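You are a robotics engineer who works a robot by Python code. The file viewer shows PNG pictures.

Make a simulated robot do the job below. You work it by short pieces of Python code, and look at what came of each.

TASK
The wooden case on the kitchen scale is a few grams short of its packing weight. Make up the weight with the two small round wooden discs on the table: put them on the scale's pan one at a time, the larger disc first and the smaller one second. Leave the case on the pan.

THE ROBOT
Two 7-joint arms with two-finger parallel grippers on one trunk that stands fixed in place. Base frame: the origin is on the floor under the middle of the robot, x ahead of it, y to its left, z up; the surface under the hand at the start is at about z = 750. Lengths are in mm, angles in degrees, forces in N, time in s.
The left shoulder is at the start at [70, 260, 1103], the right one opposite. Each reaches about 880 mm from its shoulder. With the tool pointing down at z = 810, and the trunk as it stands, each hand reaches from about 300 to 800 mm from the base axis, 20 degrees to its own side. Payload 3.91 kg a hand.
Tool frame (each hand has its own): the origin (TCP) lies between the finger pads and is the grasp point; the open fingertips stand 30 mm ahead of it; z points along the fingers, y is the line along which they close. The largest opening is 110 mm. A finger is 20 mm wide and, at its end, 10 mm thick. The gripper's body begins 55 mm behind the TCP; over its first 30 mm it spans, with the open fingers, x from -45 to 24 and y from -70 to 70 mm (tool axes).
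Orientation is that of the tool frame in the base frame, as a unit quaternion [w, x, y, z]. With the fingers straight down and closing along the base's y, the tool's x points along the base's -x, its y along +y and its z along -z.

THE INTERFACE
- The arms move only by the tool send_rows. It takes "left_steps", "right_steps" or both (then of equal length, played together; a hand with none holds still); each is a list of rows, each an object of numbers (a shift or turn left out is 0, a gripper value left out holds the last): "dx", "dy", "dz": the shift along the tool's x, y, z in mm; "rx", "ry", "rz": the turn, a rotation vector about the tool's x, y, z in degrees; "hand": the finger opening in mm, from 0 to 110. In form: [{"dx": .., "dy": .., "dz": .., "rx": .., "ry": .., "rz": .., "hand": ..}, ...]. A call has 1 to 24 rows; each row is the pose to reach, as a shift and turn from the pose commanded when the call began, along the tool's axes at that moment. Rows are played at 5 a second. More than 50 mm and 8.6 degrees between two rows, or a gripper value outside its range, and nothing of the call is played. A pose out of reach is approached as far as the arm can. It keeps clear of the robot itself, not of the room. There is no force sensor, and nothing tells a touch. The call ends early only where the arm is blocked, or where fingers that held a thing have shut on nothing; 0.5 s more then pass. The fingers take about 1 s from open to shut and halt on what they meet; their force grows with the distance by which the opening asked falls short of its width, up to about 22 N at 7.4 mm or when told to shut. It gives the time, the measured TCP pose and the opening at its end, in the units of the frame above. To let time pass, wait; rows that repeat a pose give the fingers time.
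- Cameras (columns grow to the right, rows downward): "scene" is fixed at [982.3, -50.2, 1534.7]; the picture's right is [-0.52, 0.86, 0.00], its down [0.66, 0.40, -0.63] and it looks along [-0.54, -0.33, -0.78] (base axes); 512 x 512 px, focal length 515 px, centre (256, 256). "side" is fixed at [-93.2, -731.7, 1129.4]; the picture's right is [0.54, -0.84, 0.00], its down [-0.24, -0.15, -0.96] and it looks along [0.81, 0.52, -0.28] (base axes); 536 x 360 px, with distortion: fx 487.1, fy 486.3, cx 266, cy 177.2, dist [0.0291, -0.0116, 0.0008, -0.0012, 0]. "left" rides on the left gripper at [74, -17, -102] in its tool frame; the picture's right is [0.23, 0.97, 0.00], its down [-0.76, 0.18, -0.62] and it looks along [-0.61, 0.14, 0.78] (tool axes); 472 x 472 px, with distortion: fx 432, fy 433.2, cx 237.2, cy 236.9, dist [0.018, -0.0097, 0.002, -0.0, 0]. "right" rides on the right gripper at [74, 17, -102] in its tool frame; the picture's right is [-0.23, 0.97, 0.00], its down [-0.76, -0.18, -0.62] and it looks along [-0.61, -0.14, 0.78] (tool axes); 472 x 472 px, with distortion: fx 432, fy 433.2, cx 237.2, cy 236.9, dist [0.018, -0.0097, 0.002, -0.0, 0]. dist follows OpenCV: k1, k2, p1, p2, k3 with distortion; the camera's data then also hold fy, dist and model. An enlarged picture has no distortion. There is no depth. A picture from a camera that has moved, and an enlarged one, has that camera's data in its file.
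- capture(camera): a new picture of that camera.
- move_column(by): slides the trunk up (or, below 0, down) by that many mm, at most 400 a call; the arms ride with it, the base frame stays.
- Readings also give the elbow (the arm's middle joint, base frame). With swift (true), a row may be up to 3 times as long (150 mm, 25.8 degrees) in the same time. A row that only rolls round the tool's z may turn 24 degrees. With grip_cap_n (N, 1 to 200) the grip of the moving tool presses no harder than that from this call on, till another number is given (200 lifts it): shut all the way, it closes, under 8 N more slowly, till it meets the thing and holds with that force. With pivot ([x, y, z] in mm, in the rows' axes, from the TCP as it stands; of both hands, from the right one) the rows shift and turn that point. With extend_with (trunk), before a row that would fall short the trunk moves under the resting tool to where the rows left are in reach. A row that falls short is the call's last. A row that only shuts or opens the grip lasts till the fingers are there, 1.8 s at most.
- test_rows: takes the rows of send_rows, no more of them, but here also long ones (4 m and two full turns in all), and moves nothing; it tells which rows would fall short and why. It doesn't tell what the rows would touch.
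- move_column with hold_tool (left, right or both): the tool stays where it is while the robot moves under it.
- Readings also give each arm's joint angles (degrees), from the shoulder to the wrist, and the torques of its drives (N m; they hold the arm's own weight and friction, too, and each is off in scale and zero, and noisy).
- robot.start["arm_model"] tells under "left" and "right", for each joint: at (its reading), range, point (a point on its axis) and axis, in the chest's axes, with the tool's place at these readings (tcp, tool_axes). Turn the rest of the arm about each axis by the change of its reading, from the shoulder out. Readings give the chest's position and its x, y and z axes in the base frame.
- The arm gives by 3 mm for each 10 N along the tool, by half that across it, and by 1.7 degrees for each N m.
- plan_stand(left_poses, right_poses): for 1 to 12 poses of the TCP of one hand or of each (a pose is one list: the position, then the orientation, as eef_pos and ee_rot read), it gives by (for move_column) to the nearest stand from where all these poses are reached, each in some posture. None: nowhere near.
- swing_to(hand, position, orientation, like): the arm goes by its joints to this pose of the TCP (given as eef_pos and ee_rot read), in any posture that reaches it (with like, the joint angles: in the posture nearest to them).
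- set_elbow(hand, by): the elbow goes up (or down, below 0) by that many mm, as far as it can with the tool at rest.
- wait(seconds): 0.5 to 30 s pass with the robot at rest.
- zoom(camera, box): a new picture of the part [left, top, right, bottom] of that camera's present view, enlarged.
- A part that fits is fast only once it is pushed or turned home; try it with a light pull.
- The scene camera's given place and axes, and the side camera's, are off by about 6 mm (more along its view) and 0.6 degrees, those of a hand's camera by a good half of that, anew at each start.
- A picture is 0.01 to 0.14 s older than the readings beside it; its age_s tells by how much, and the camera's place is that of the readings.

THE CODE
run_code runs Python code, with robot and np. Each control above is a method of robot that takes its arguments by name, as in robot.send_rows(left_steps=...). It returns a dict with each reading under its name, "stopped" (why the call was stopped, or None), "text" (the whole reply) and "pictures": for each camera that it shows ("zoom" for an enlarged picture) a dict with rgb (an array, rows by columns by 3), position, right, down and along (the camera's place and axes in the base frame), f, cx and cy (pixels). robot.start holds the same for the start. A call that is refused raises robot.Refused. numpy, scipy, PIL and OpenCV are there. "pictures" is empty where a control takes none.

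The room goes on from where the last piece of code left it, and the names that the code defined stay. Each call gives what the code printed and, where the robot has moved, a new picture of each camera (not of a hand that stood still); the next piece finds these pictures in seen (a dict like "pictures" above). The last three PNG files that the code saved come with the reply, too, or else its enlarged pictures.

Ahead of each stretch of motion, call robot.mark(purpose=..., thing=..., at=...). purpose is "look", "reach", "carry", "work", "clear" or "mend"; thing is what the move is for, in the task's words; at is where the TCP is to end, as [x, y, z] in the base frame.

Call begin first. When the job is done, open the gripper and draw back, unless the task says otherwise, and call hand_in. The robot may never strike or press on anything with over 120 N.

Request:
begin()

```text
The code runs in /workdir/runs/start0.
time: 0.0
left_eef_pos: [527.6, -9.5, 969.0]
left_ee_rot: [0.0, 0.001, 1.0, 0.0]
left_finger_gap: 110.3
left_joint angles: [128.8, -8.7, -129.3, 86.2, -46.0, 40.9, -172.4]
left_joint torques: [21.71, 5.51, 3.8, -4.5, 0.06, 0.13, 0.06]
left_elbow: [370.0, 178.0, 1320.9]
right_eef_pos: [438.3, -456.7, 1056.8]
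right_ee_rot: [-0.001, 0.0, 1.0, 0.0]
right_finger_gap: 110.1
right_joint angles: [-19.5, 137.7, 19.1, 108.5, -65.4, 38.8, 133.9]
right_joint torques: [9.09, 10.76, 6.89, -4.05, 0.07, 0.13, -0.01]
right_elbow: [198.0, -508.7, 1363.8]
trunk travel left (down, up): [-613.0, 327.0]
chest position: [1.1, -0.2, 1102.5]
chest axes: [[1.0, -0.0002, -0.0002], [0.0002, 1.0, 0.0002], [0.0002, -0.0002, 1.0]]
at 0 s; pictures: scene, right, left, side
```

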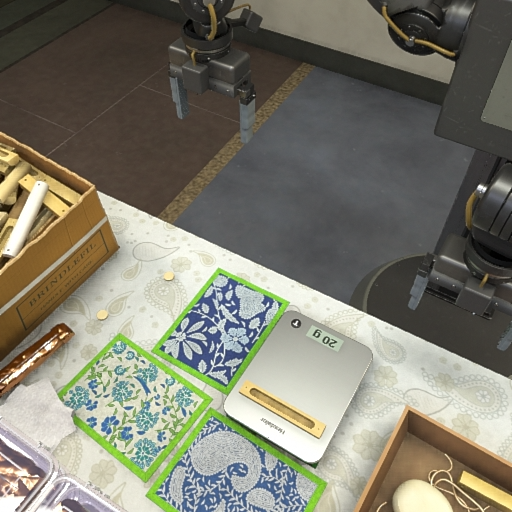

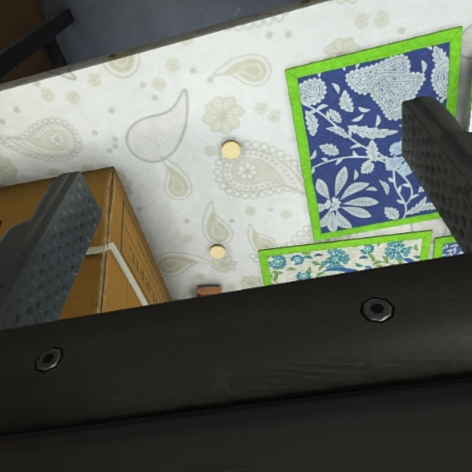

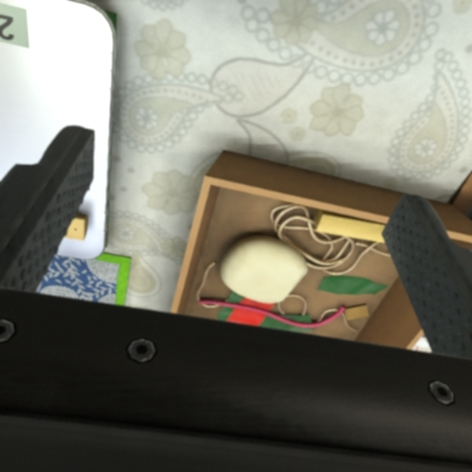

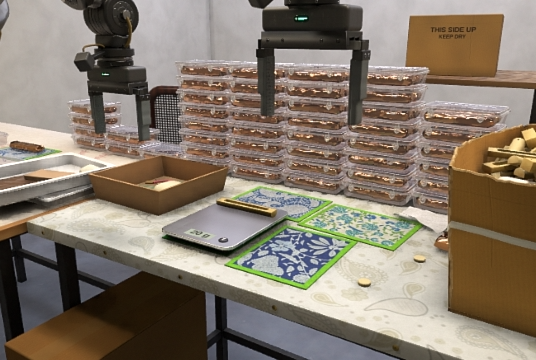

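```python
from PIL import Image
import cv2
print(robot.start.keys())
for k,v in robot.start['pictures'].items():
    print(k,{a:b for a,b in v.items() if a!='rgb'})
z1=robot.zoom(camera='scene',box=[80,245,190,355])
z2=robot.zoom(camera='right',box=[155,130,295,270])
z3=robot.zoom(camera='side',box=[345,230,445,300])
for z in (z1,z2,z3):
    print({a:(b if a!='rgb' else b.shape) for a,b in z['pictures']['zoom'].items()})
print(robot.start['arm_model'])
```

```text
dict_keys(['stopped', 'text', 'time', 'left_eef_pos', 'left_ee_rot', 'left_finger_gap', 'left_joint angles', 'left_joint torques', 'left_elbow', 'right_eef_pos', 'right_ee_rot', 'right_finger_gap', 'right_joint angles', 'right_joint torques', 'right_elbow', 'trunk travel left (down, up)', 'chest position', 'chest axes', 'pictures', 'arm_model'])
scene {'position': array([ 982.3,  -50.2, 1534.7]), 'right': array([-0.5164,  0.8564,  0.    ]), 'down': array([ 0.6646,  0.4007, -0.6307]), 'along': array([-0.5401, -0.3257, -0.7761]), 'f': 515.1, 'cx': 256.0, 'cy': 256.0, 'age_s': 0.086}
right {'position': array([ 365.1, -440.6, 1159.4]), 'right': array([0.2271, 0.9739, 0.0021]), 'down': array([ 0.7616, -0.179 ,  0.6228]), 'along': array([ 0.6069, -0.1398, -0.7823]), 'f': 432.0, 'cx': 237.2, 'cy': 236.9, 'fy': 433.2, 'dist': array([ 0.018 , -0.0097,  0.002 , -0.    ,  0.    ]), 'model': 'radial', 'age_s': 0.02}
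left {'position': array([ 453.4,  -26.1, 1071.1]), 'right': array([-0.2258,  0.9741, -0.0014]), 'down': array([0.7622, 0.1775, 0.6225]), 'along': array([ 0.6067,  0.1395, -0.7827]), 'f': 432.0, 'cx': 237.2, 'cy': 236.9, 'fy': 433.2, 'dist': array([ 0.018 , -0.0097,  0.002 , -0.    ,  0.    ]), 'model': 'radial', 'age_s': 0.026}
side {'position': array([ -93.2, -731.7, 1129.4]), 'right': array([ 0.5411, -0.841 ,  0.    ]), 'down': array([-0.2395, -0.1541, -0.9586]), 'along': array([ 0.8062,  0.5187, -0.2847]), 'f': 487.1, 'cx': 266.0, 'cy': 177.2, 'fy': 486.3, 'dist': array([ 0.0291, -0.0116,  0.0008, -0.0012,  0.    ]), 'model': 'radial', 'age_s': 0.1}
{'position': array([ 982.3,  -50.2, 1534.7]), 'right': array([-0.5164,  0.8564,  0.    ]), 'down': array([ 0.6646,  0.4007, -0.6307]), 'along': array([-0.5401, -0.3257, -0.7761]), 'f': 2397.3, 'cx': 819.2, 'cy': 51.2, 'age_s': 0.086, 'rgb': (512, 512, 3)}
{'position': array([ 365.1, -440.6, 1159.4]), 'right': array([0.2271, 0.9739, 0.0021]), 'down': array([ 0.7616, -0.179 ,  0.6228]), 'along': array([ 0.6069, -0.1398, -0.7823]), 'f': 1456.6, 'cx': 277.0, 'cy': 360.2, 'age_s': 0.02, 'rgb': (472, 472, 3)}
{'position': array([ -93.2, -731.7, 1129.4]), 'right': array([ 0.5411, -0.841 ,  0.    ]), 'down': array([-0.2395, -0.1541, -0.9586]), 'along': array([ 0.8062,  0.5187, -0.2847]), 'f': 2487.7, 'cx': -389.4, 'cy': -269.1, 'age_s': 0.1, 'rgb': (357, 536, 3)}
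{'left': {'at': [128.78, -8.65, -129.31, 86.23, -46.01, 40.9, -172.45], 'range': [[-66.0, 170.0], [-23.0, 147.0], [-147.0, 147.0], [2.0, 144.0], [-84.0, 84.0], [-115.0, 115.0], [-172.0, 172.0]], 'point': [[69.8, 188.0, 0.0], [69.8, 260.4, 0.0], [157.3, 243.3, 70.3], [370.9, 179.8, 216.8], [476.8, -2.8, 115.4], [527.1, -9.5, 56.8], [527.2, -9.5, 1.8]], 'axis': [[0.0, -1.0, 0.0002], [-0.6264, 0.0002, 0.7795], [-0.7706, 0.1503, -0.6193], [0.559, 0.6262, -0.5435], [-0.7488, 0.0997, -0.6552], [0.132, 0.9912, 0.0], [-0.0006, 0.0001, 1.0]], 'slides': [False, False, False, False, False, False, False], 'tcp': [527.2, -9.5, -133.2], 'tool_axes': [[-1.0, 0.0006, -0.0006], [0.0006, 1.0, -0.0001], [0.0006, -0.0001, -1.0]]}, 'right': {'at': [-19.5, 137.67, 19.06, 108.52, -65.44, 38.78, 133.91], 'range': [[-66.0, 170.0], [-23.0, 147.0], [-147.0, 147.0], [2.0, 144.0], [-84.0, 84.0], [-115.0, 115.0], [-172.0, 172.0]], 'point': [[69.8, -187.5, 0.1], [69.8, -259.9, 0.1], [97.8, -336.3, 79.3], [193.1, -507.2, 260.5], [403.9, -421.8, 204.8], [437.5, -456.9, 144.4], [437.6, -456.9, 89.4]], 'axis': [[0.0, -1.0, 0.0002], [-0.9427, 0.0001, 0.3337], [0.2467, -0.6733, 0.697], [-0.0955, 0.6989, 0.7088], [0.5403, -0.5617, 0.6266], [0.7207, 0.6932, 0.0], [0.0003, -0.0002, -1.0]], 'slides': [False, False, False, False, False, False, False], 'tcp': [437.6, -456.9, -45.6], 'tool_axes': [[-1.0, 0.0004, -0.0003], [0.0004, 1.0, -0.0002], [0.0003, -0.0002, -1.0]]}}
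at 0 s; pictures: 002_zoom.png, 003_zoom.png, 004_zoom.png
```

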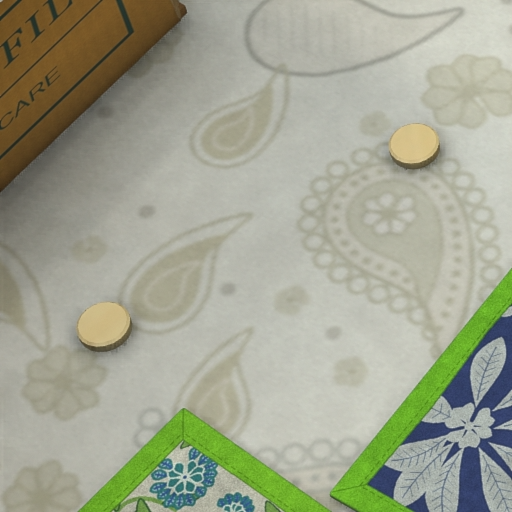

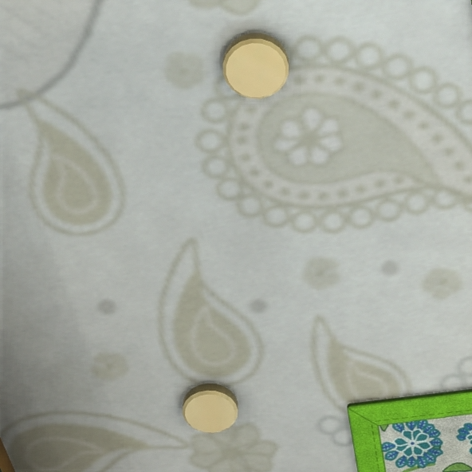

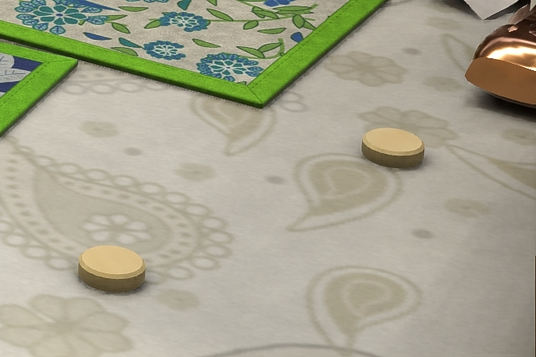

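```python
def ray(p,u,v):
    if 'dist' in p and p.get('dist') is not None:
        K=np.array([[p['f'],0,p['cx']],[0,p.get('fy',p['f']),p['cy']],[0,0,1]])
        x,y=cv2.undistortPoints(np.array([[[u,v]]],float),K,np.array(p['dist']))[0,0]
    else:
        x=(u-p['cx'])/p['f']; y=(v-p['cy'])/p.get('fy',p['f'])
    d=np.array(p['right'])*x+np.array(p['down'])*y+np.array(p['along'])
    return np.array(p['position']),d/np.linalg.norm(d)
def onz(p,u,v,z):
    o,d=ray(p,u,v); return o+d*(z-o[2])/d[2]
def tri(rays):
    A=np.zeros((3,3));b=np.zeros(3)
    for o,d in rays:
        M=np.eye(3)-np.outer(d,d);A+=M;b+=M@o
    x=np.linalg.solve(A,b)
    return x,[np.linalg.norm(np.cross(x-o,d)) for o,d in rays]
def proj(p,X):
    d=np.array(X)-p['position']
    x=d@p['right']/(d@p['along']);y=d@p['down']/(d@p['along'])
    if 'dist' in p and p.get('dist') is not None:
        k1,k2,p1,p2,k3=p['dist'];r2=x*x+y*y
        s=1+k1*r2+k2*r2*r2+k3*r2**3
        x,y=x*s+2*p1*x*y+p2*(r2+2*x*x),y*s+p1*(r2+2*y*y)+2*p2*x*y
    return np.array([p['cx']+p['f']*x,p['cy']+p.get('fy',p['f'])*y])
P1,P2,P3=[z['pictures']['zoom'] for z in (z1,z2,z3)]
obs={'A':[(P1,414,143),(P2,256,68),(P3,112,260)],'B':[(P1,104,324),(P2,211,411),(P3,393,140)]}
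for k,o in obs.items():
    print(k,tri([ray(*a) for a in o]),[onz(*a,755).round(1) for a in o])
Z={}
for k,cam,c,h in [('As','scene',(169,276),16),('Bs','scene',(102,315),16),('Ar','right',(231,150),20),('Br','right',(217.5,252),20),('Ad','side',(366,281),16),('Bd','side',(419,257),16)]:
    r=robot.zoom(camera=cam,box=[int(c[0]-h),int(c[1]-h),int(c[0]+h),int(c[1]+h)])
    Z[k]=r['pictures']['zoom'];print(k,Z[k]['rgb'].shape,Z[k]['f'])
ims=[np.array(Image.fromarray(Z[k]['rgb']).resize((472,472))) for k in Z]
Image.fromarray(np.vstack([np.hstack(ims[0::2]),np.hstack(ims[1::2])])).save('m.png')
```

```text
A (array([ 565.83098431, -492.07748038,  756.76211186]), [np.float64(1.1379028535588769), np.float64(1.0611591501164528), np.float64(1.5829974968600478)]) [array([ 565.9, -493.6,  755. ]), array([ 566.1, -493.2,  755. ]), array([ 569.1, -489.2,  755. ])]
B (array([ 696.36250962, -540.6684112 ,  756.52530677]), [np.float64(1.49533086390848), np.float64(1.224132642566321), np.float64(1.7900896869012413)]) [array([ 696.8, -542.7,  755. ]), array([ 696.4, -541.7,  755. ]), array([ 699.9, -538. ,  755. ])]
As (512, 512, 3) 8240.9
Bs (512, 512, 3) 8240.9
Ar (472, 472, 3) 5096.5
Br (472, 472, 3) 5106.7
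Ad (357, 536, 3) 5449.9
Bd (357, 536, 3) 5435.9
at 0 s; pictures: m.png
```

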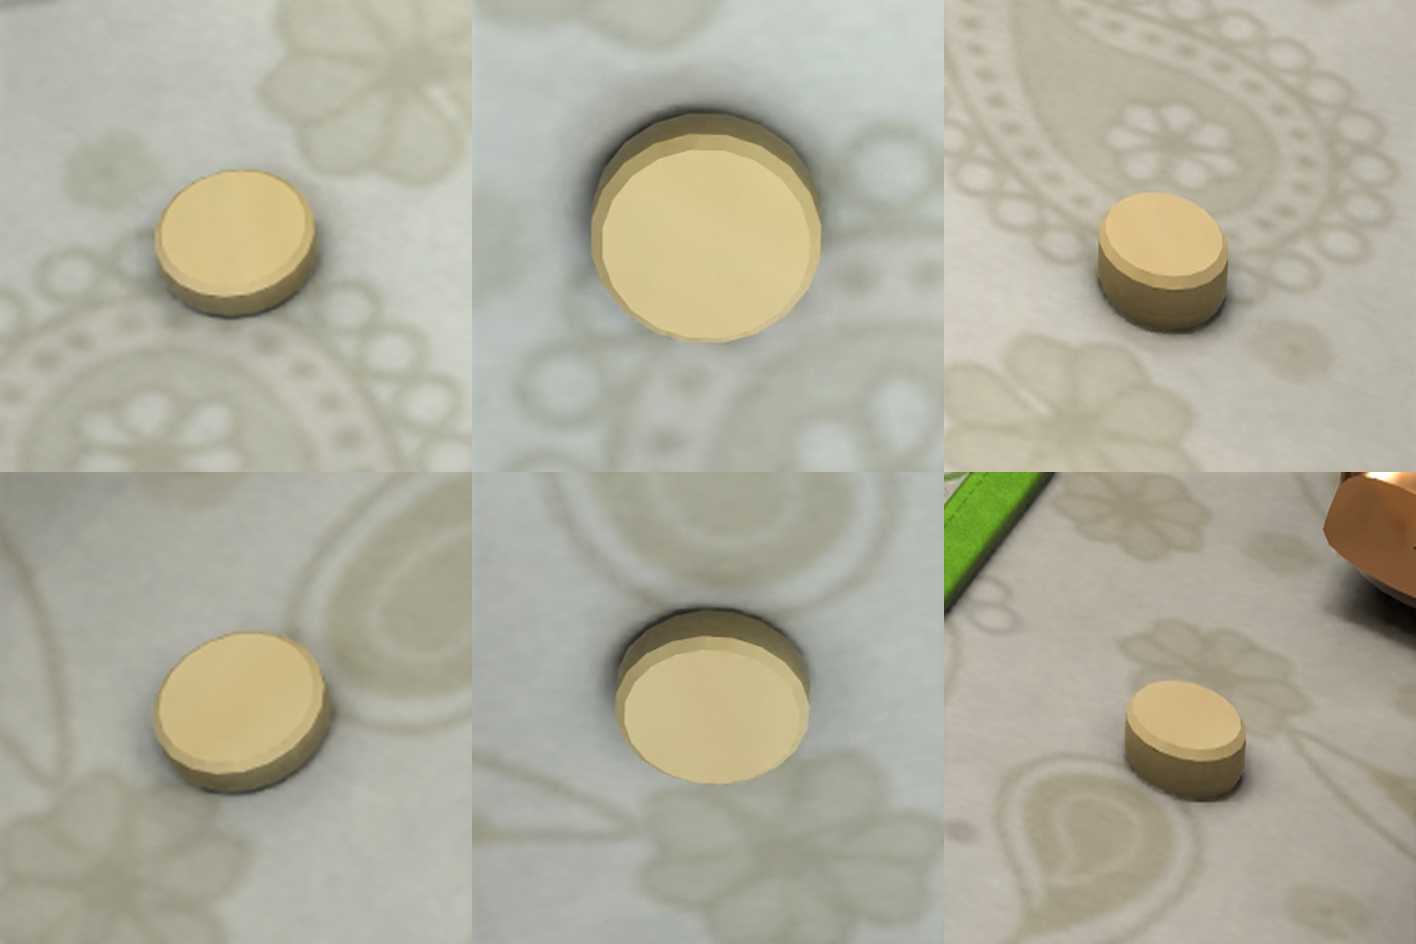

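```python
from scipy.optimize import least_squares
from scipy import ndimage as ndi
def topmask(p,seed,tol=14):
    im=cv2.GaussianBlur(p['rgb'].astype(np.float32),(0,0),1.0)
    c=im[seed[1]-8:seed[1]+8,seed[0]-8:seed[0]+8].reshape(-1,3).mean(0)
    m=np.linalg.norm(im-c,axis=2)<tol
    l,n=ndi.label(m); return ndi.binary_fill_holes(l==l[seed[1],seed[0]])
def silmask(p,seed,th):
    im=cv2.GaussianBlur(p['rgb'].astype(np.float32),(0,0),1.0)
    s=(im[...,0]-im[...,2])/(im[...,0]+1)
    l,n=ndi.label(s>th); return ndi.binary_fill_holes(l==l[seed[1],seed[0]])
C={'A':np.array([565.8,-492.1,756.7]),'B':np.array([696.4,-540.7,756.6])}
out=[]
for k,p in Z.items():
    h,w=p['rgb'].shape[:2]
    sd={'As':(235,228),'Bs':(242,228),'Ar':(234,243),'Br':(241,243),'Ad':(218,233),'Bd':(241,243)}[k]
    sd=(int(sd[0]*w/472),int(sd[1]*h/472))
    m=silmask(p,sd,0.22)
    cs=max(cv2.findContours(m.astype(np.uint8),cv2.RETR_EXTERNAL,cv2.CHAIN_APPROX_NONE)[0],key=len)[:,0]
    pts=np.array([onz(p,u,v,755.5) for u,v in cs])
    d=C[k[0]][:2]-p['position'][:2];d/=np.linalg.norm(d);n=np.array([-d[1],d[0]])
    print(k,'across',np.ptp(pts[:,:2]@n).round(2),'along',np.ptp(pts[:,:2]@d).round(2))
    im=p['rgb'].copy();im[cs[:,1],cs[:,0]]=[255,0,0];out.append(np.array(Image.fromarray(im).resize((472,472))))
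Image.fromarray(np.vstack([np.hstack(out[0::2]),np.hstack(out[1::2])])).save('m.png')
a=[robot.zoom(camera='scene',box=b)['pictures']['zoom'] for b in ([0,100,256,356],[200,256,456,512],[0,256,256,512],[256,256,512,512])]
Image.fromarray(np.vstack([np.hstack([a[0]['rgb'],a[1]['rgb']]),np.hstack([a[2]['rgb'],a[3]['rgb']])])).save('sc.png')
b=[robot.zoom(camera='side',box=b)['pictures']['zoom'] for b in ([0,60,268,240],[268,60,536,240],[100,160,368,340],[268,180,536,360])]
Image.fromarray(np.vstack([np.hstack([b[0]['rgb'][:355],b[1]['rgb'][:355]]),np.hstack([b[2]['rgb'][:355],b[3]['rgb'][:355]])])).save('sd.png')
```

```text
As across 20.44 along 23.57
Bs across 20.39 along 23.28
Ar across 20.03 along 21.95
Br across 19.93 along 23.71
Ad across 20.42 along 30.42
Bd across 20.33 along 32.99
at 0 s; pictures: m.png, sc.png, sd.png
```

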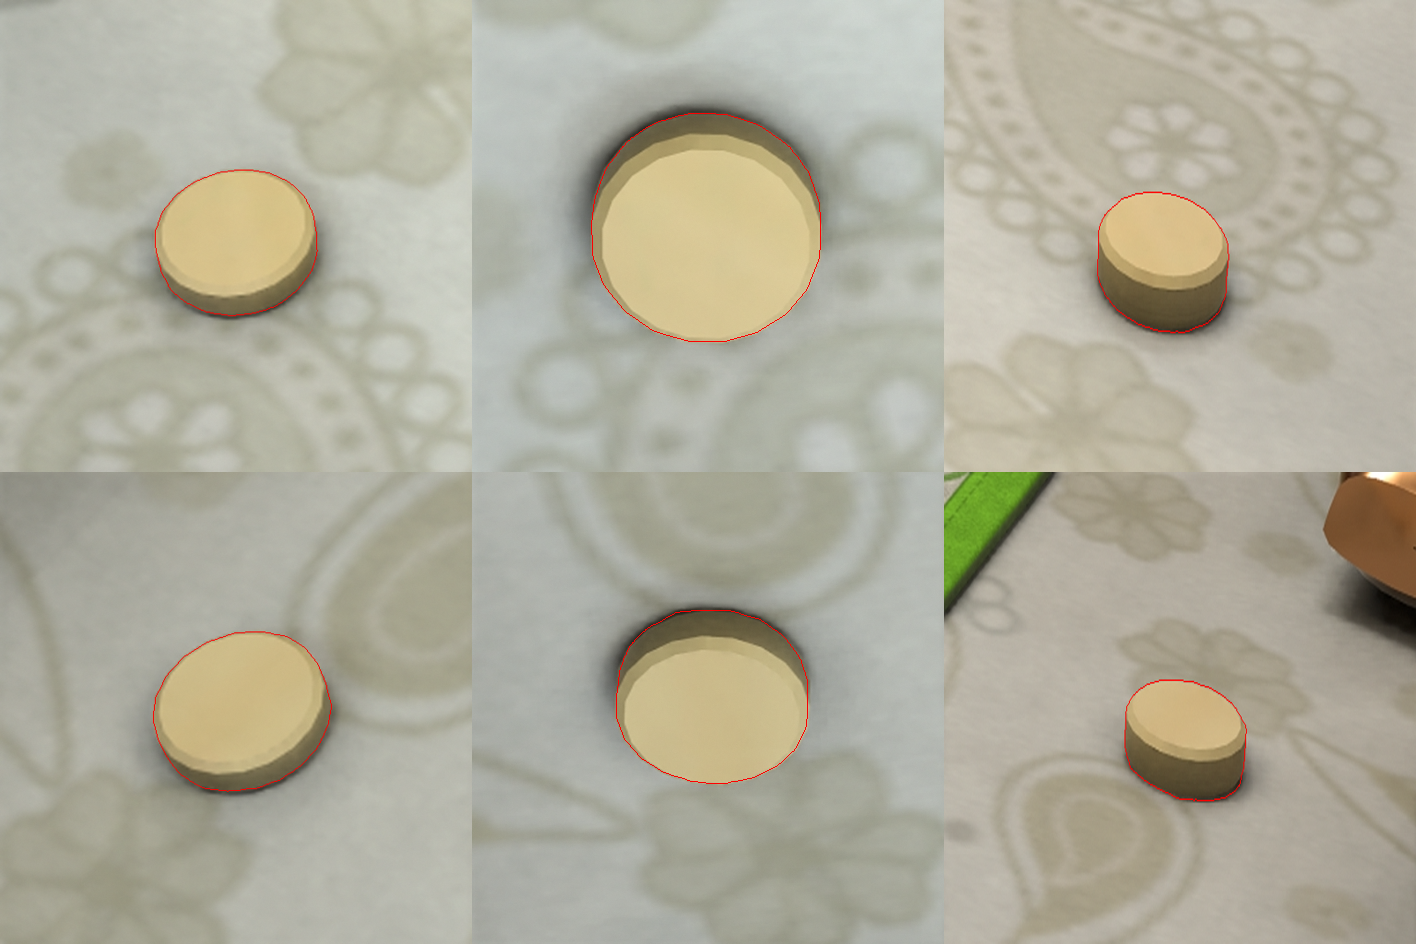

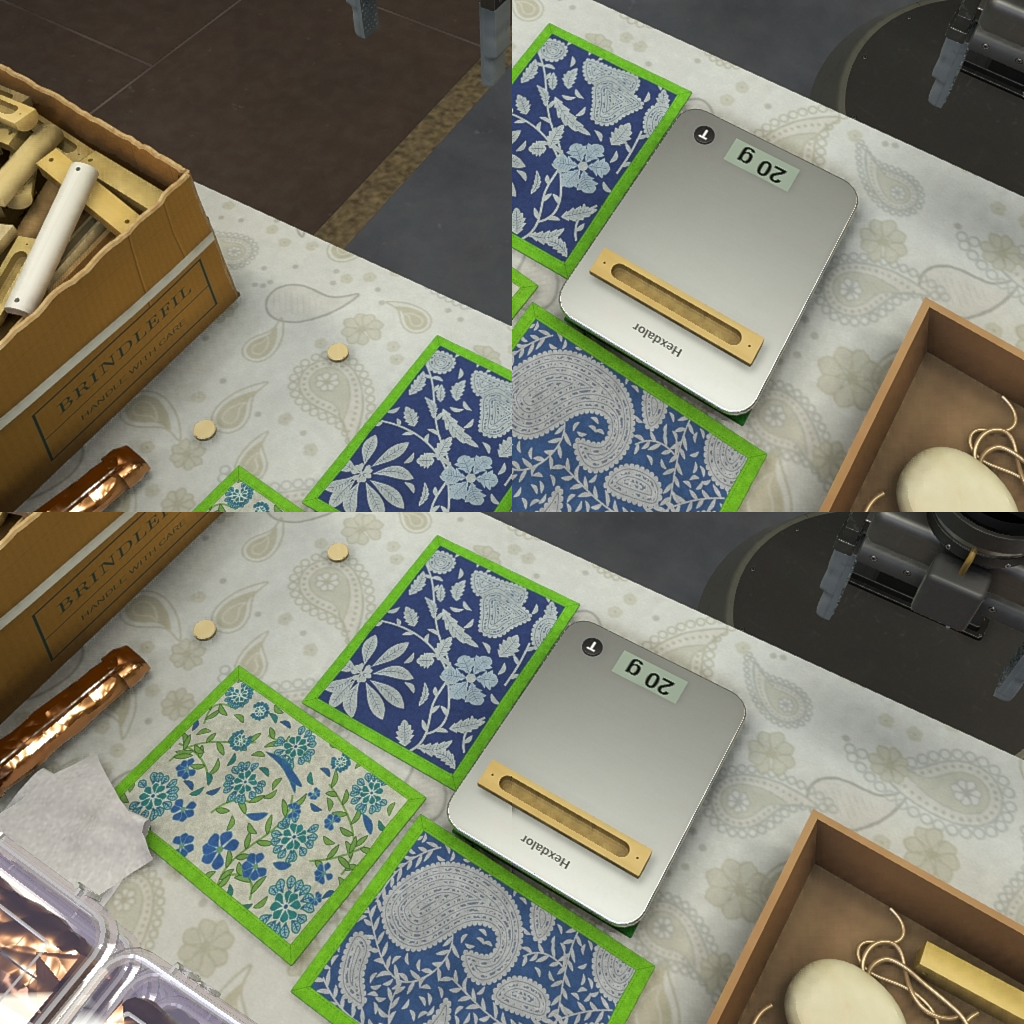

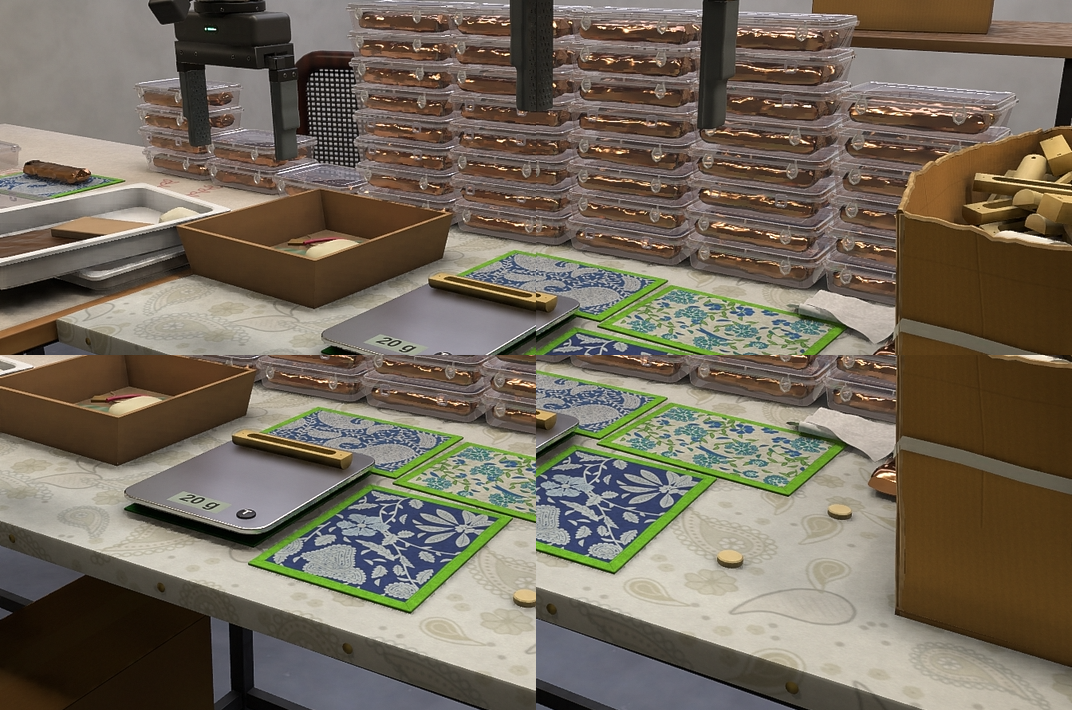

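```python
def rect(p,c,z,half=16,res=0.05):
    n=int(2*half/res)
    g=(np.arange(n)-n/2+0.5)*res
    X,Y=np.meshgrid(g,g)
    W=np.stack([c[0]-Y,c[1]-X,np.full_like(X,z)],-1)-p['position']
    den=W@p['along']
    u=p['cx']+p['f']*(W@p['right'])/den;v=p['cy']+p['f']*(W@p['down'])/den
    return cv2.remap(p['rgb'],u.astype(np.float32),v.astype(np.float32),cv2.INTER_CUBIC)
def front(p,c,half=14,res=0.04):
    a=c-p['position'];a/=np.linalg.norm(a)
    r=np.cross(a,[0,0,1.]);r/=np.linalg.norm(r);d=np.cross(a,r)
    n=int(2*half/res);g=(np.arange(n)-n/2+0.5)*res
    X,Y=np.meshgrid(g,g)
    W=c+X[...,None]*r+Y[...,None]*d-p['position']
    den=W@p['along']
    u=p['cx']+p['f']*(W@p['right'])/den;v=p['cy']+p['f']*(W@p['down'])/den
    return cv2.remap(p['rgb'],u.astype(np.float32),v.astype(np.float32),cv2.INTER_CUBIC),np.degrees(np.arcsin(-a[2]))
F={}
for k,p in Z.items():
    h,w=p['rgb'].shape[:2]
    sd={'As':(235,228),'Bs':(242,228),'Ar':(234,243),'Br':(241,243),'Ad':(218,233),'Bd':(241,243)}[k]
    c=onz(p,sd[0]*w/472,sd[1]*h/472,756.7)
    F[k],e=front(p,c);print(k,c.round(1),round(e,2))
for cam in 'srd':
    Image.fromarray(np.hstack([F['A'+cam],F['B'+cam]])).save(f'f_{cam}.png')
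```

```text
As [ 566.3 -493.1  756.7] 52.01
Bs [ 697.2 -541.8  756.7] 53.85
Ar [ 565.8 -493.2  756.7] 62.74
Br [ 695.9 -541.8  756.7] 49.34
Ad [ 566.3 -490.   756.7] 27.95
Bd [ 696.3 -538.8  756.7] 24.64
at 0 s; pictures: f_s.png, f_r.png, f_d.png
```

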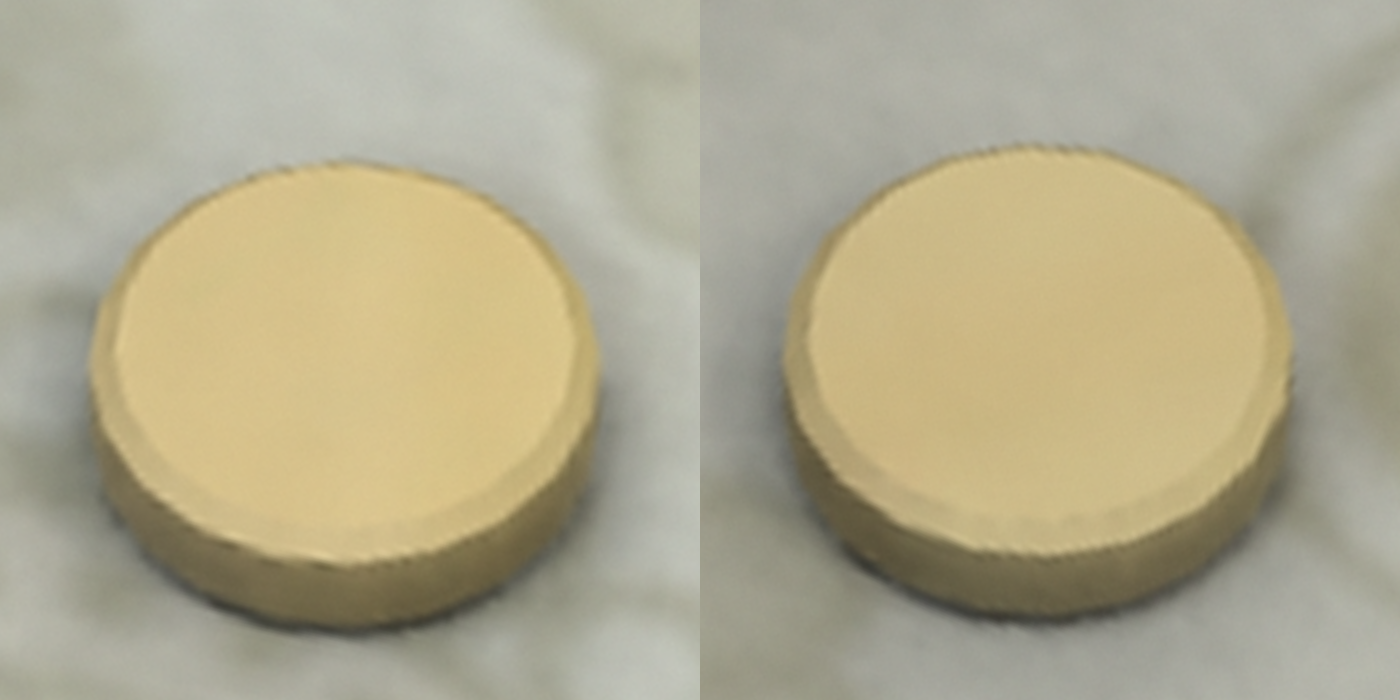

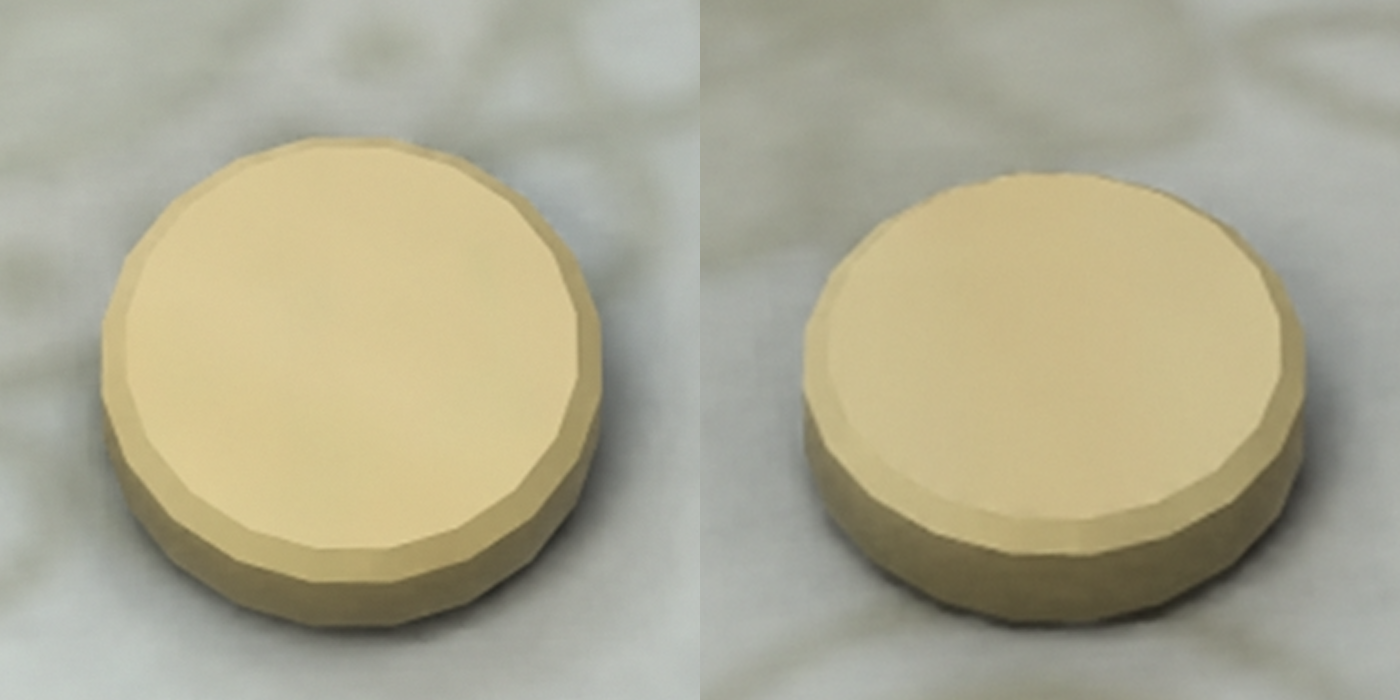

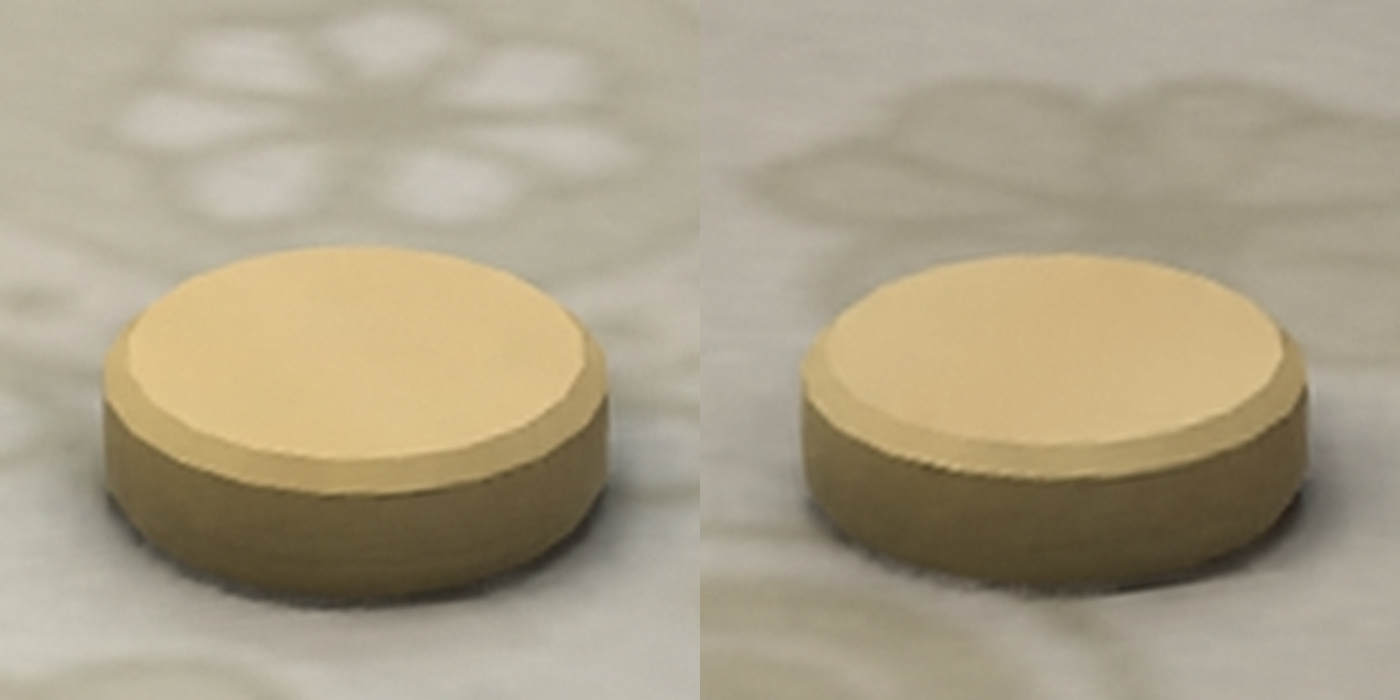

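```python
from scipy.spatial.transform import Rotation as Rot
S=robot.start['pictures']
def zoomat(cam,X,h,base=None):
    p=(base or S)[cam];u,v=proj(p,X);H,W=p['rgb'].shape[:2]
    hh=h*H/W
    b=[int(round(u-h)),int(round(v-hh)),int(round(u+h)),int(round(v+hh))]
    if b[0]<0 or b[1]<0 or b[2]>W or b[3]>H: return None
    return robot.zoom(camera=cam,box=b)['pictures']['zoom']
feat=[(566,-493),(696,-541),(520,-490),(545,-560),(590,-545),(670,-535),(600,-440),(680,-470),(490,-440),(480,-380),(500,-600),(630,-500)]
PZ={}
rows=[]
for i,f in enumerate(feat):
    col=[]
    for cam,h in (('scene',42),('right',60),('side',45)):
        p=zoomat(cam,[f[0],f[1],750],h)
        PZ[i,cam]=p
        col.append(rect(p,f,750,half=30,res=0.25) if p is not None else np.zeros((240,240,3),np.uint8))
    rows.append(np.vstack(col))
Image.fromarray(np.hstack(rows[:6])).save('t1.png');Image.fromarray(np.hstack(rows[6:])).save('t2.png')
```

```text
at 0 s; pictures: t1.png, t2.png
```

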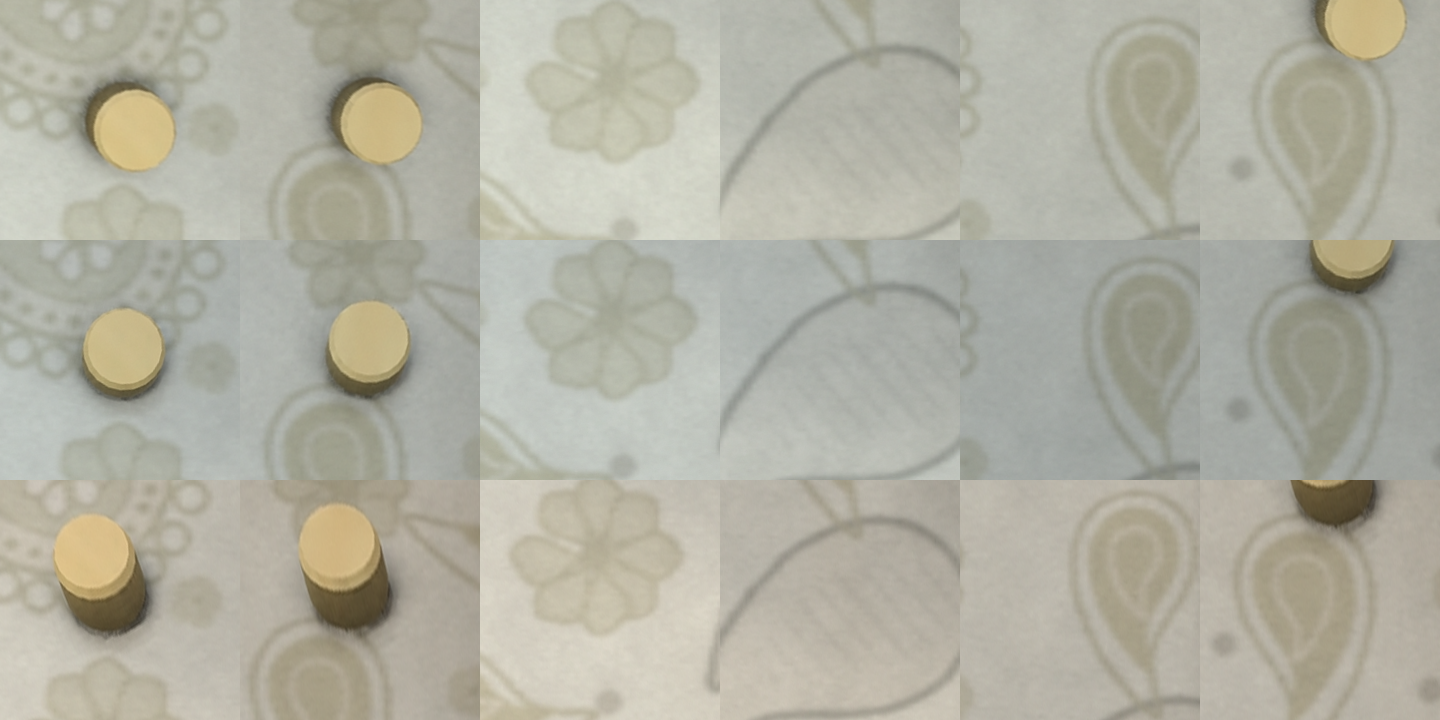

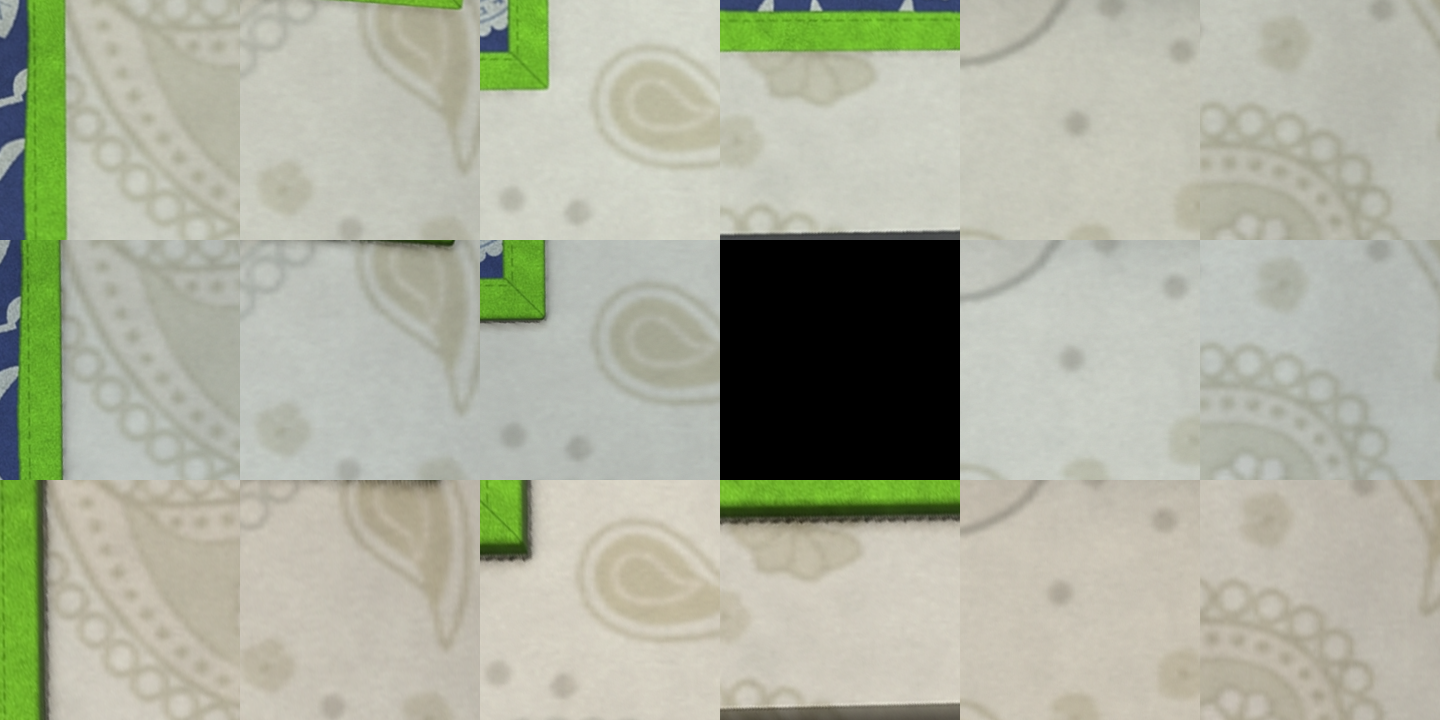

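```python
pat=[(0,215,128,24),(0,95,40,32),(0,122,208,22),(1,88,196,34),(2,130,85,60),(3,155,55,40),(4,180,90,50),(5,110,130,50),(5,42,168,18),(6,160,120,55),(7,46,186,32),(7,195,100,35),(8,165,110,55),(8,65,200,30),(10,116,124,22),(10,220,50,14),(11,85,45,32),(11,100,150,55)]
def hp(im):
    g=im.astype(np.float32)[...,1:].mean(2);return cv2.GaussianBlur(g,(0,0),1.5)-cv2.GaussianBlur(g,(0,0),8)
def subpk(r):
    _,mx,_,(x,y)=cv2.minMaxLoc(r)
    if not(0<x<r.shape[1]-1 and 0<y<r.shape[0]-1): return None
    return x+0.5*(r[y,x-1]-r[y,x+1])/(r[y,x-1]-2*r[y,x]+r[y,x+1]),y+0.5*(r[y-1,x]-r[y+1,x])/(r[y-1,x]-2*r[y,x]+r[y+1,x]),mx
M=[]
for i,u,v,h in pat:
    f=feat[i];c=np.array([f[0]-(v-119.5)*.25,f[1]-(u-119.5)*.25])
    T=hp(rect(PZ[i,'scene'],c,750,half=30,res=.25))[120-h:120+h,120-h:120+h]
    d={'scene':c}
    for cam in('right','side'):
        I=hp(rect(PZ[i,cam],c,750,half=30,res=.25))[120-h-25:120+h+25,120-h-25:120+h+25]
        s=subpk(cv2.matchTemplate(I,T,cv2.TM_CCOEFF_NORMED))
        if s and s[2]>0.85: d[cam]=c-np.array([s[1]-25,s[0]-25])*.25
    M.append(d);print(c.round(1),{k:(x-c).round(2) for k,x in d.items() if k!='scene'})
cams=['scene','right','side']
def corr(p,x):
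    R=Rot.from_rotvec(np.radians(x[3:6])).as_matrix();q=dict(p)
    q['position']=p['position']+x[:3]
    for a in('right','down','along'):q[a]=R@p[a]
    return q
def remap(cam,xy,x,z):
    o=S[cam]['position'];d=Rot.from_rotvec(np.radians(x[3:6])).apply(np.r_[xy,750]-o);o=o+x[:3]
    return (o+d*(z-o[2])/d[2])[:2]
def res(x):
    r=[];z=750+x[18]
    for d in M:
        pts={c:remap(c,d[c],x[6*j:6*j+6],z) for j,c in enumerate(cams) if c in d}
        for c in pts:
            if c!='scene': r+=list((pts[c]-pts['scene'])/0.07)
    sg=np.array([4,4,4,.4,.4,.4,2,2,2,.22,.22,.22,4,4,4,.4,.4,.4,3])
    return np.r_[r,x/sg]
sol=least_squares(res,np.zeros(19),loss='soft_l1');X0=sol.x
print(X0.round(2));print(np.abs(sol.fun[:-19]).mean()*.07)
print(np.sqrt(np.diag(np.linalg.inv(sol.jac.T@sol.jac))).round(2))
```

```text
[ 563.9 -516.9] {'right': array([0.43, 0.66]), 'side': array([1.86, 4.18])}
[ 585.9 -486.9] {'right': array([0.3, 0.5])}
[ 543.9 -493.6] {'right': array([0.49, 0.43]), 'side': array([1.77, 4.06])}
[ 676.9 -533.1] {'right': array([-0.45,  1.1 ]), 'side': array([1.08, 4.82])}
[ 528.6 -492.6] {'right': array([0.63, 0.4 ]), 'side': array([1.74, 4.  ])}
[ 561.1 -568.9] {'right': array([0.54, 1.04]), 'side': array([2.18, 4.37])}
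[ 597.4 -560.1] {'right': array([0.26, 0.99]), 'side': array([1.87, 4.43])}
[ 667.4 -532.6] {'right': array([-0.17,  0.91]), 'side': array([1.16, 4.6 ])}
[ 657.9 -515.6] {'right': array([-0.22,  0.79]), 'side': array([1.14, 4.51])}
[ 599.9 -450.1] {'right': array([0.03, 0.19]), 'side': array([0.97, 4.07])}
[ 663.4 -451.6] {'right': array([-0.34,  0.45]), 'side': array([0.6, 4.4])}
[ 684.9 -488.9] {'right': array([-0.36,  0.8 ]), 'side': array([0.7 , 4.59])}
[ 492.4 -451.4] {'right': array([ 0.83, -0.11]), 'side': array([1.63, 3.71])}
[ 469.9 -426.4] {'right': array([ 0.97, -0.3 ]), 'side': array([1.59, 3.52])}
[ 498.9 -599.1] {'right': array([1.16, 1.25]), 'side': array([2.63, 4.15])}
[ 517.4 -625.1] {'right': array([1.1 , 1.56]), 'side': array([2.72, 4.29])}
[ 648.6 -491.4] {'right': array([-0.2 ,  0.66]), 'side': array([0.98, 4.47])}
[ 622.4 -495.1] {'right': array([-0.06,  0.61]), 'side': array([1.16, 4.36])}
[-2.14 -0.37 -2.58 -0.01 -0.07  0.15  0.88  0.67  1.63 -0.13  0.13 -0.05
 -1.4  -2.6  -2.06  0.06 -0.09 -0.18 -0.61]
0.036708319100011974
[3.41 2.76 2.8  0.05 0.06 0.16 1.88 1.82 1.9  0.09 0.07 0.16 2.83 2.75
 1.88 0.03 0.02 0.16 2.23]
at 0 s; pictures: none, as the robot has not moved
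```

```python
def polar(p,c,z,rs,th):
    W=np.stack([c[0]+rs[None]*np.cos(th)[:,None],c[1]+rs[None]*np.sin(th)[:,None],np.full((len(th),len(rs)),z)],-1)-p['position']
    den=W@p['along'];u=p['cx']+p['f']*(W@p['right'])/den;v=p['cy']+p['f']*(W@p['down'])/den
    return cv2.remap(p['rgb'].astype(np.float32),u.astype(np.float32),v.astype(np.float32),cv2.INTER_CUBIC)
def fittop(p,c,z):
    th=np.radians(np.arange(0,360,1.));rs=np.arange(8.0,10.0,0.02);c=np.array(c[:2],float);w=0.6;ph=0
    for it in range(4):
        I=polar(p,c,z,rs,th)[...,:2].mean(2)
        G=-ndi.gaussian_filter1d(ndi.gaussian_filter1d(I,1.0,axis=0,mode='wrap'),4,axis=1,order=1)
        G2=np.where(np.abs(rs-9.05)<w,G,-9);j=G2.argmax(1);r=rs[j];g=G2.max(1)
        P=c+np.c_[r*np.cos(th),r*np.sin(th)]
        def f(x):
            d=P-x[:2];a=np.arctan2(d[:,1],d[:,0]);a=(a-x[3])%(np.pi/10)-np.pi/20
            return np.hypot(*d.T)*np.cos(a)/np.cos(np.pi/20)-x[2]
        s=min([least_squares(f,[*c,9,q],loss='cauchy',f_scale=0.04) for q in np.radians([0,5,9,14])],key=lambda s:s.cost)
        c=s.x[:2];w=0.3
    return s.x,np.median(np.abs(s.fun))
zt=750+X0[18]+6
for k,p in Z.items():
    j={'s':0,'r':1,'d':2}[k[1]];q=corr(p,X0[6*j:6*j+6]);h,w=p['rgb'].shape[:2]
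    sd={'As':(235,228),'Bs':(240,228),'Ar':(234,243),'Br':(241,243),'Ad':(219,233),'Bd':(241,243)}[k]
    c=onz(q,sd[0]*w/472,sd[1]*h/472,zt)
    x,e=fittop(q,c,zt);print(k,x[:2].round(2),'top diam',round(2*x[2],3),'phase',round(np.degrees(x[3])%18,1),round(e,3))
```

```text
As [ 567.21 -493.98] top diam 18.377 phase 12.5 0.026
Bs [ 697.83 -543.02] top diam 18.365 phase 9.5 0.028
Ar [ 567.17 -494.12] top diam 18.375 phase 12.6 0.006
Br [ 697.98 -543.22] top diam 18.414 phase 9.3 0.014
Ad [ 567.15 -494.22] top diam 18.384 phase 12.3 0.021
Bd [ 697.73 -543.32] top diam 18.426 phase 8.8 0.027
at 0 s; pictures: none, as the robot has not moved
```

```python
def mosaic(cam,boxes,nc,name):
    a=[robot.zoom(camera=cam,box=b)['pictures']['zoom']['rgb'] for b in boxes]
    h=min(x.shape[0] for x in a);w=min(x.shape[1] for x in a);a=[x[:h,:w] for x in a]
    Image.fromarray(np.vstack([np.hstack(a[i:i+nc]) for i in range(0,len(a),nc)])).save(name)
mosaic('scene',[[0,340,150,490],[60,330,215,485],[150,255,300,405],[140,372,280,512],[270,372,410,512],[362,300,512,450]],3,'s1.png')
mosaic('side',[[x,y,x+150,y+100] for y in (120,190) for x in (0,130,260)]+[[370,170,520,270],[386,260,536,360],[250,260,400,360]],3,'s2.png')
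mosaic('left',[[0,0,236,236],[236,0,472,236],[0,150,236,386],[200,150,436,386]],2,'s3.png')
```

```text
at 0 s; pictures: s1.png, s2.png, s3.png
```

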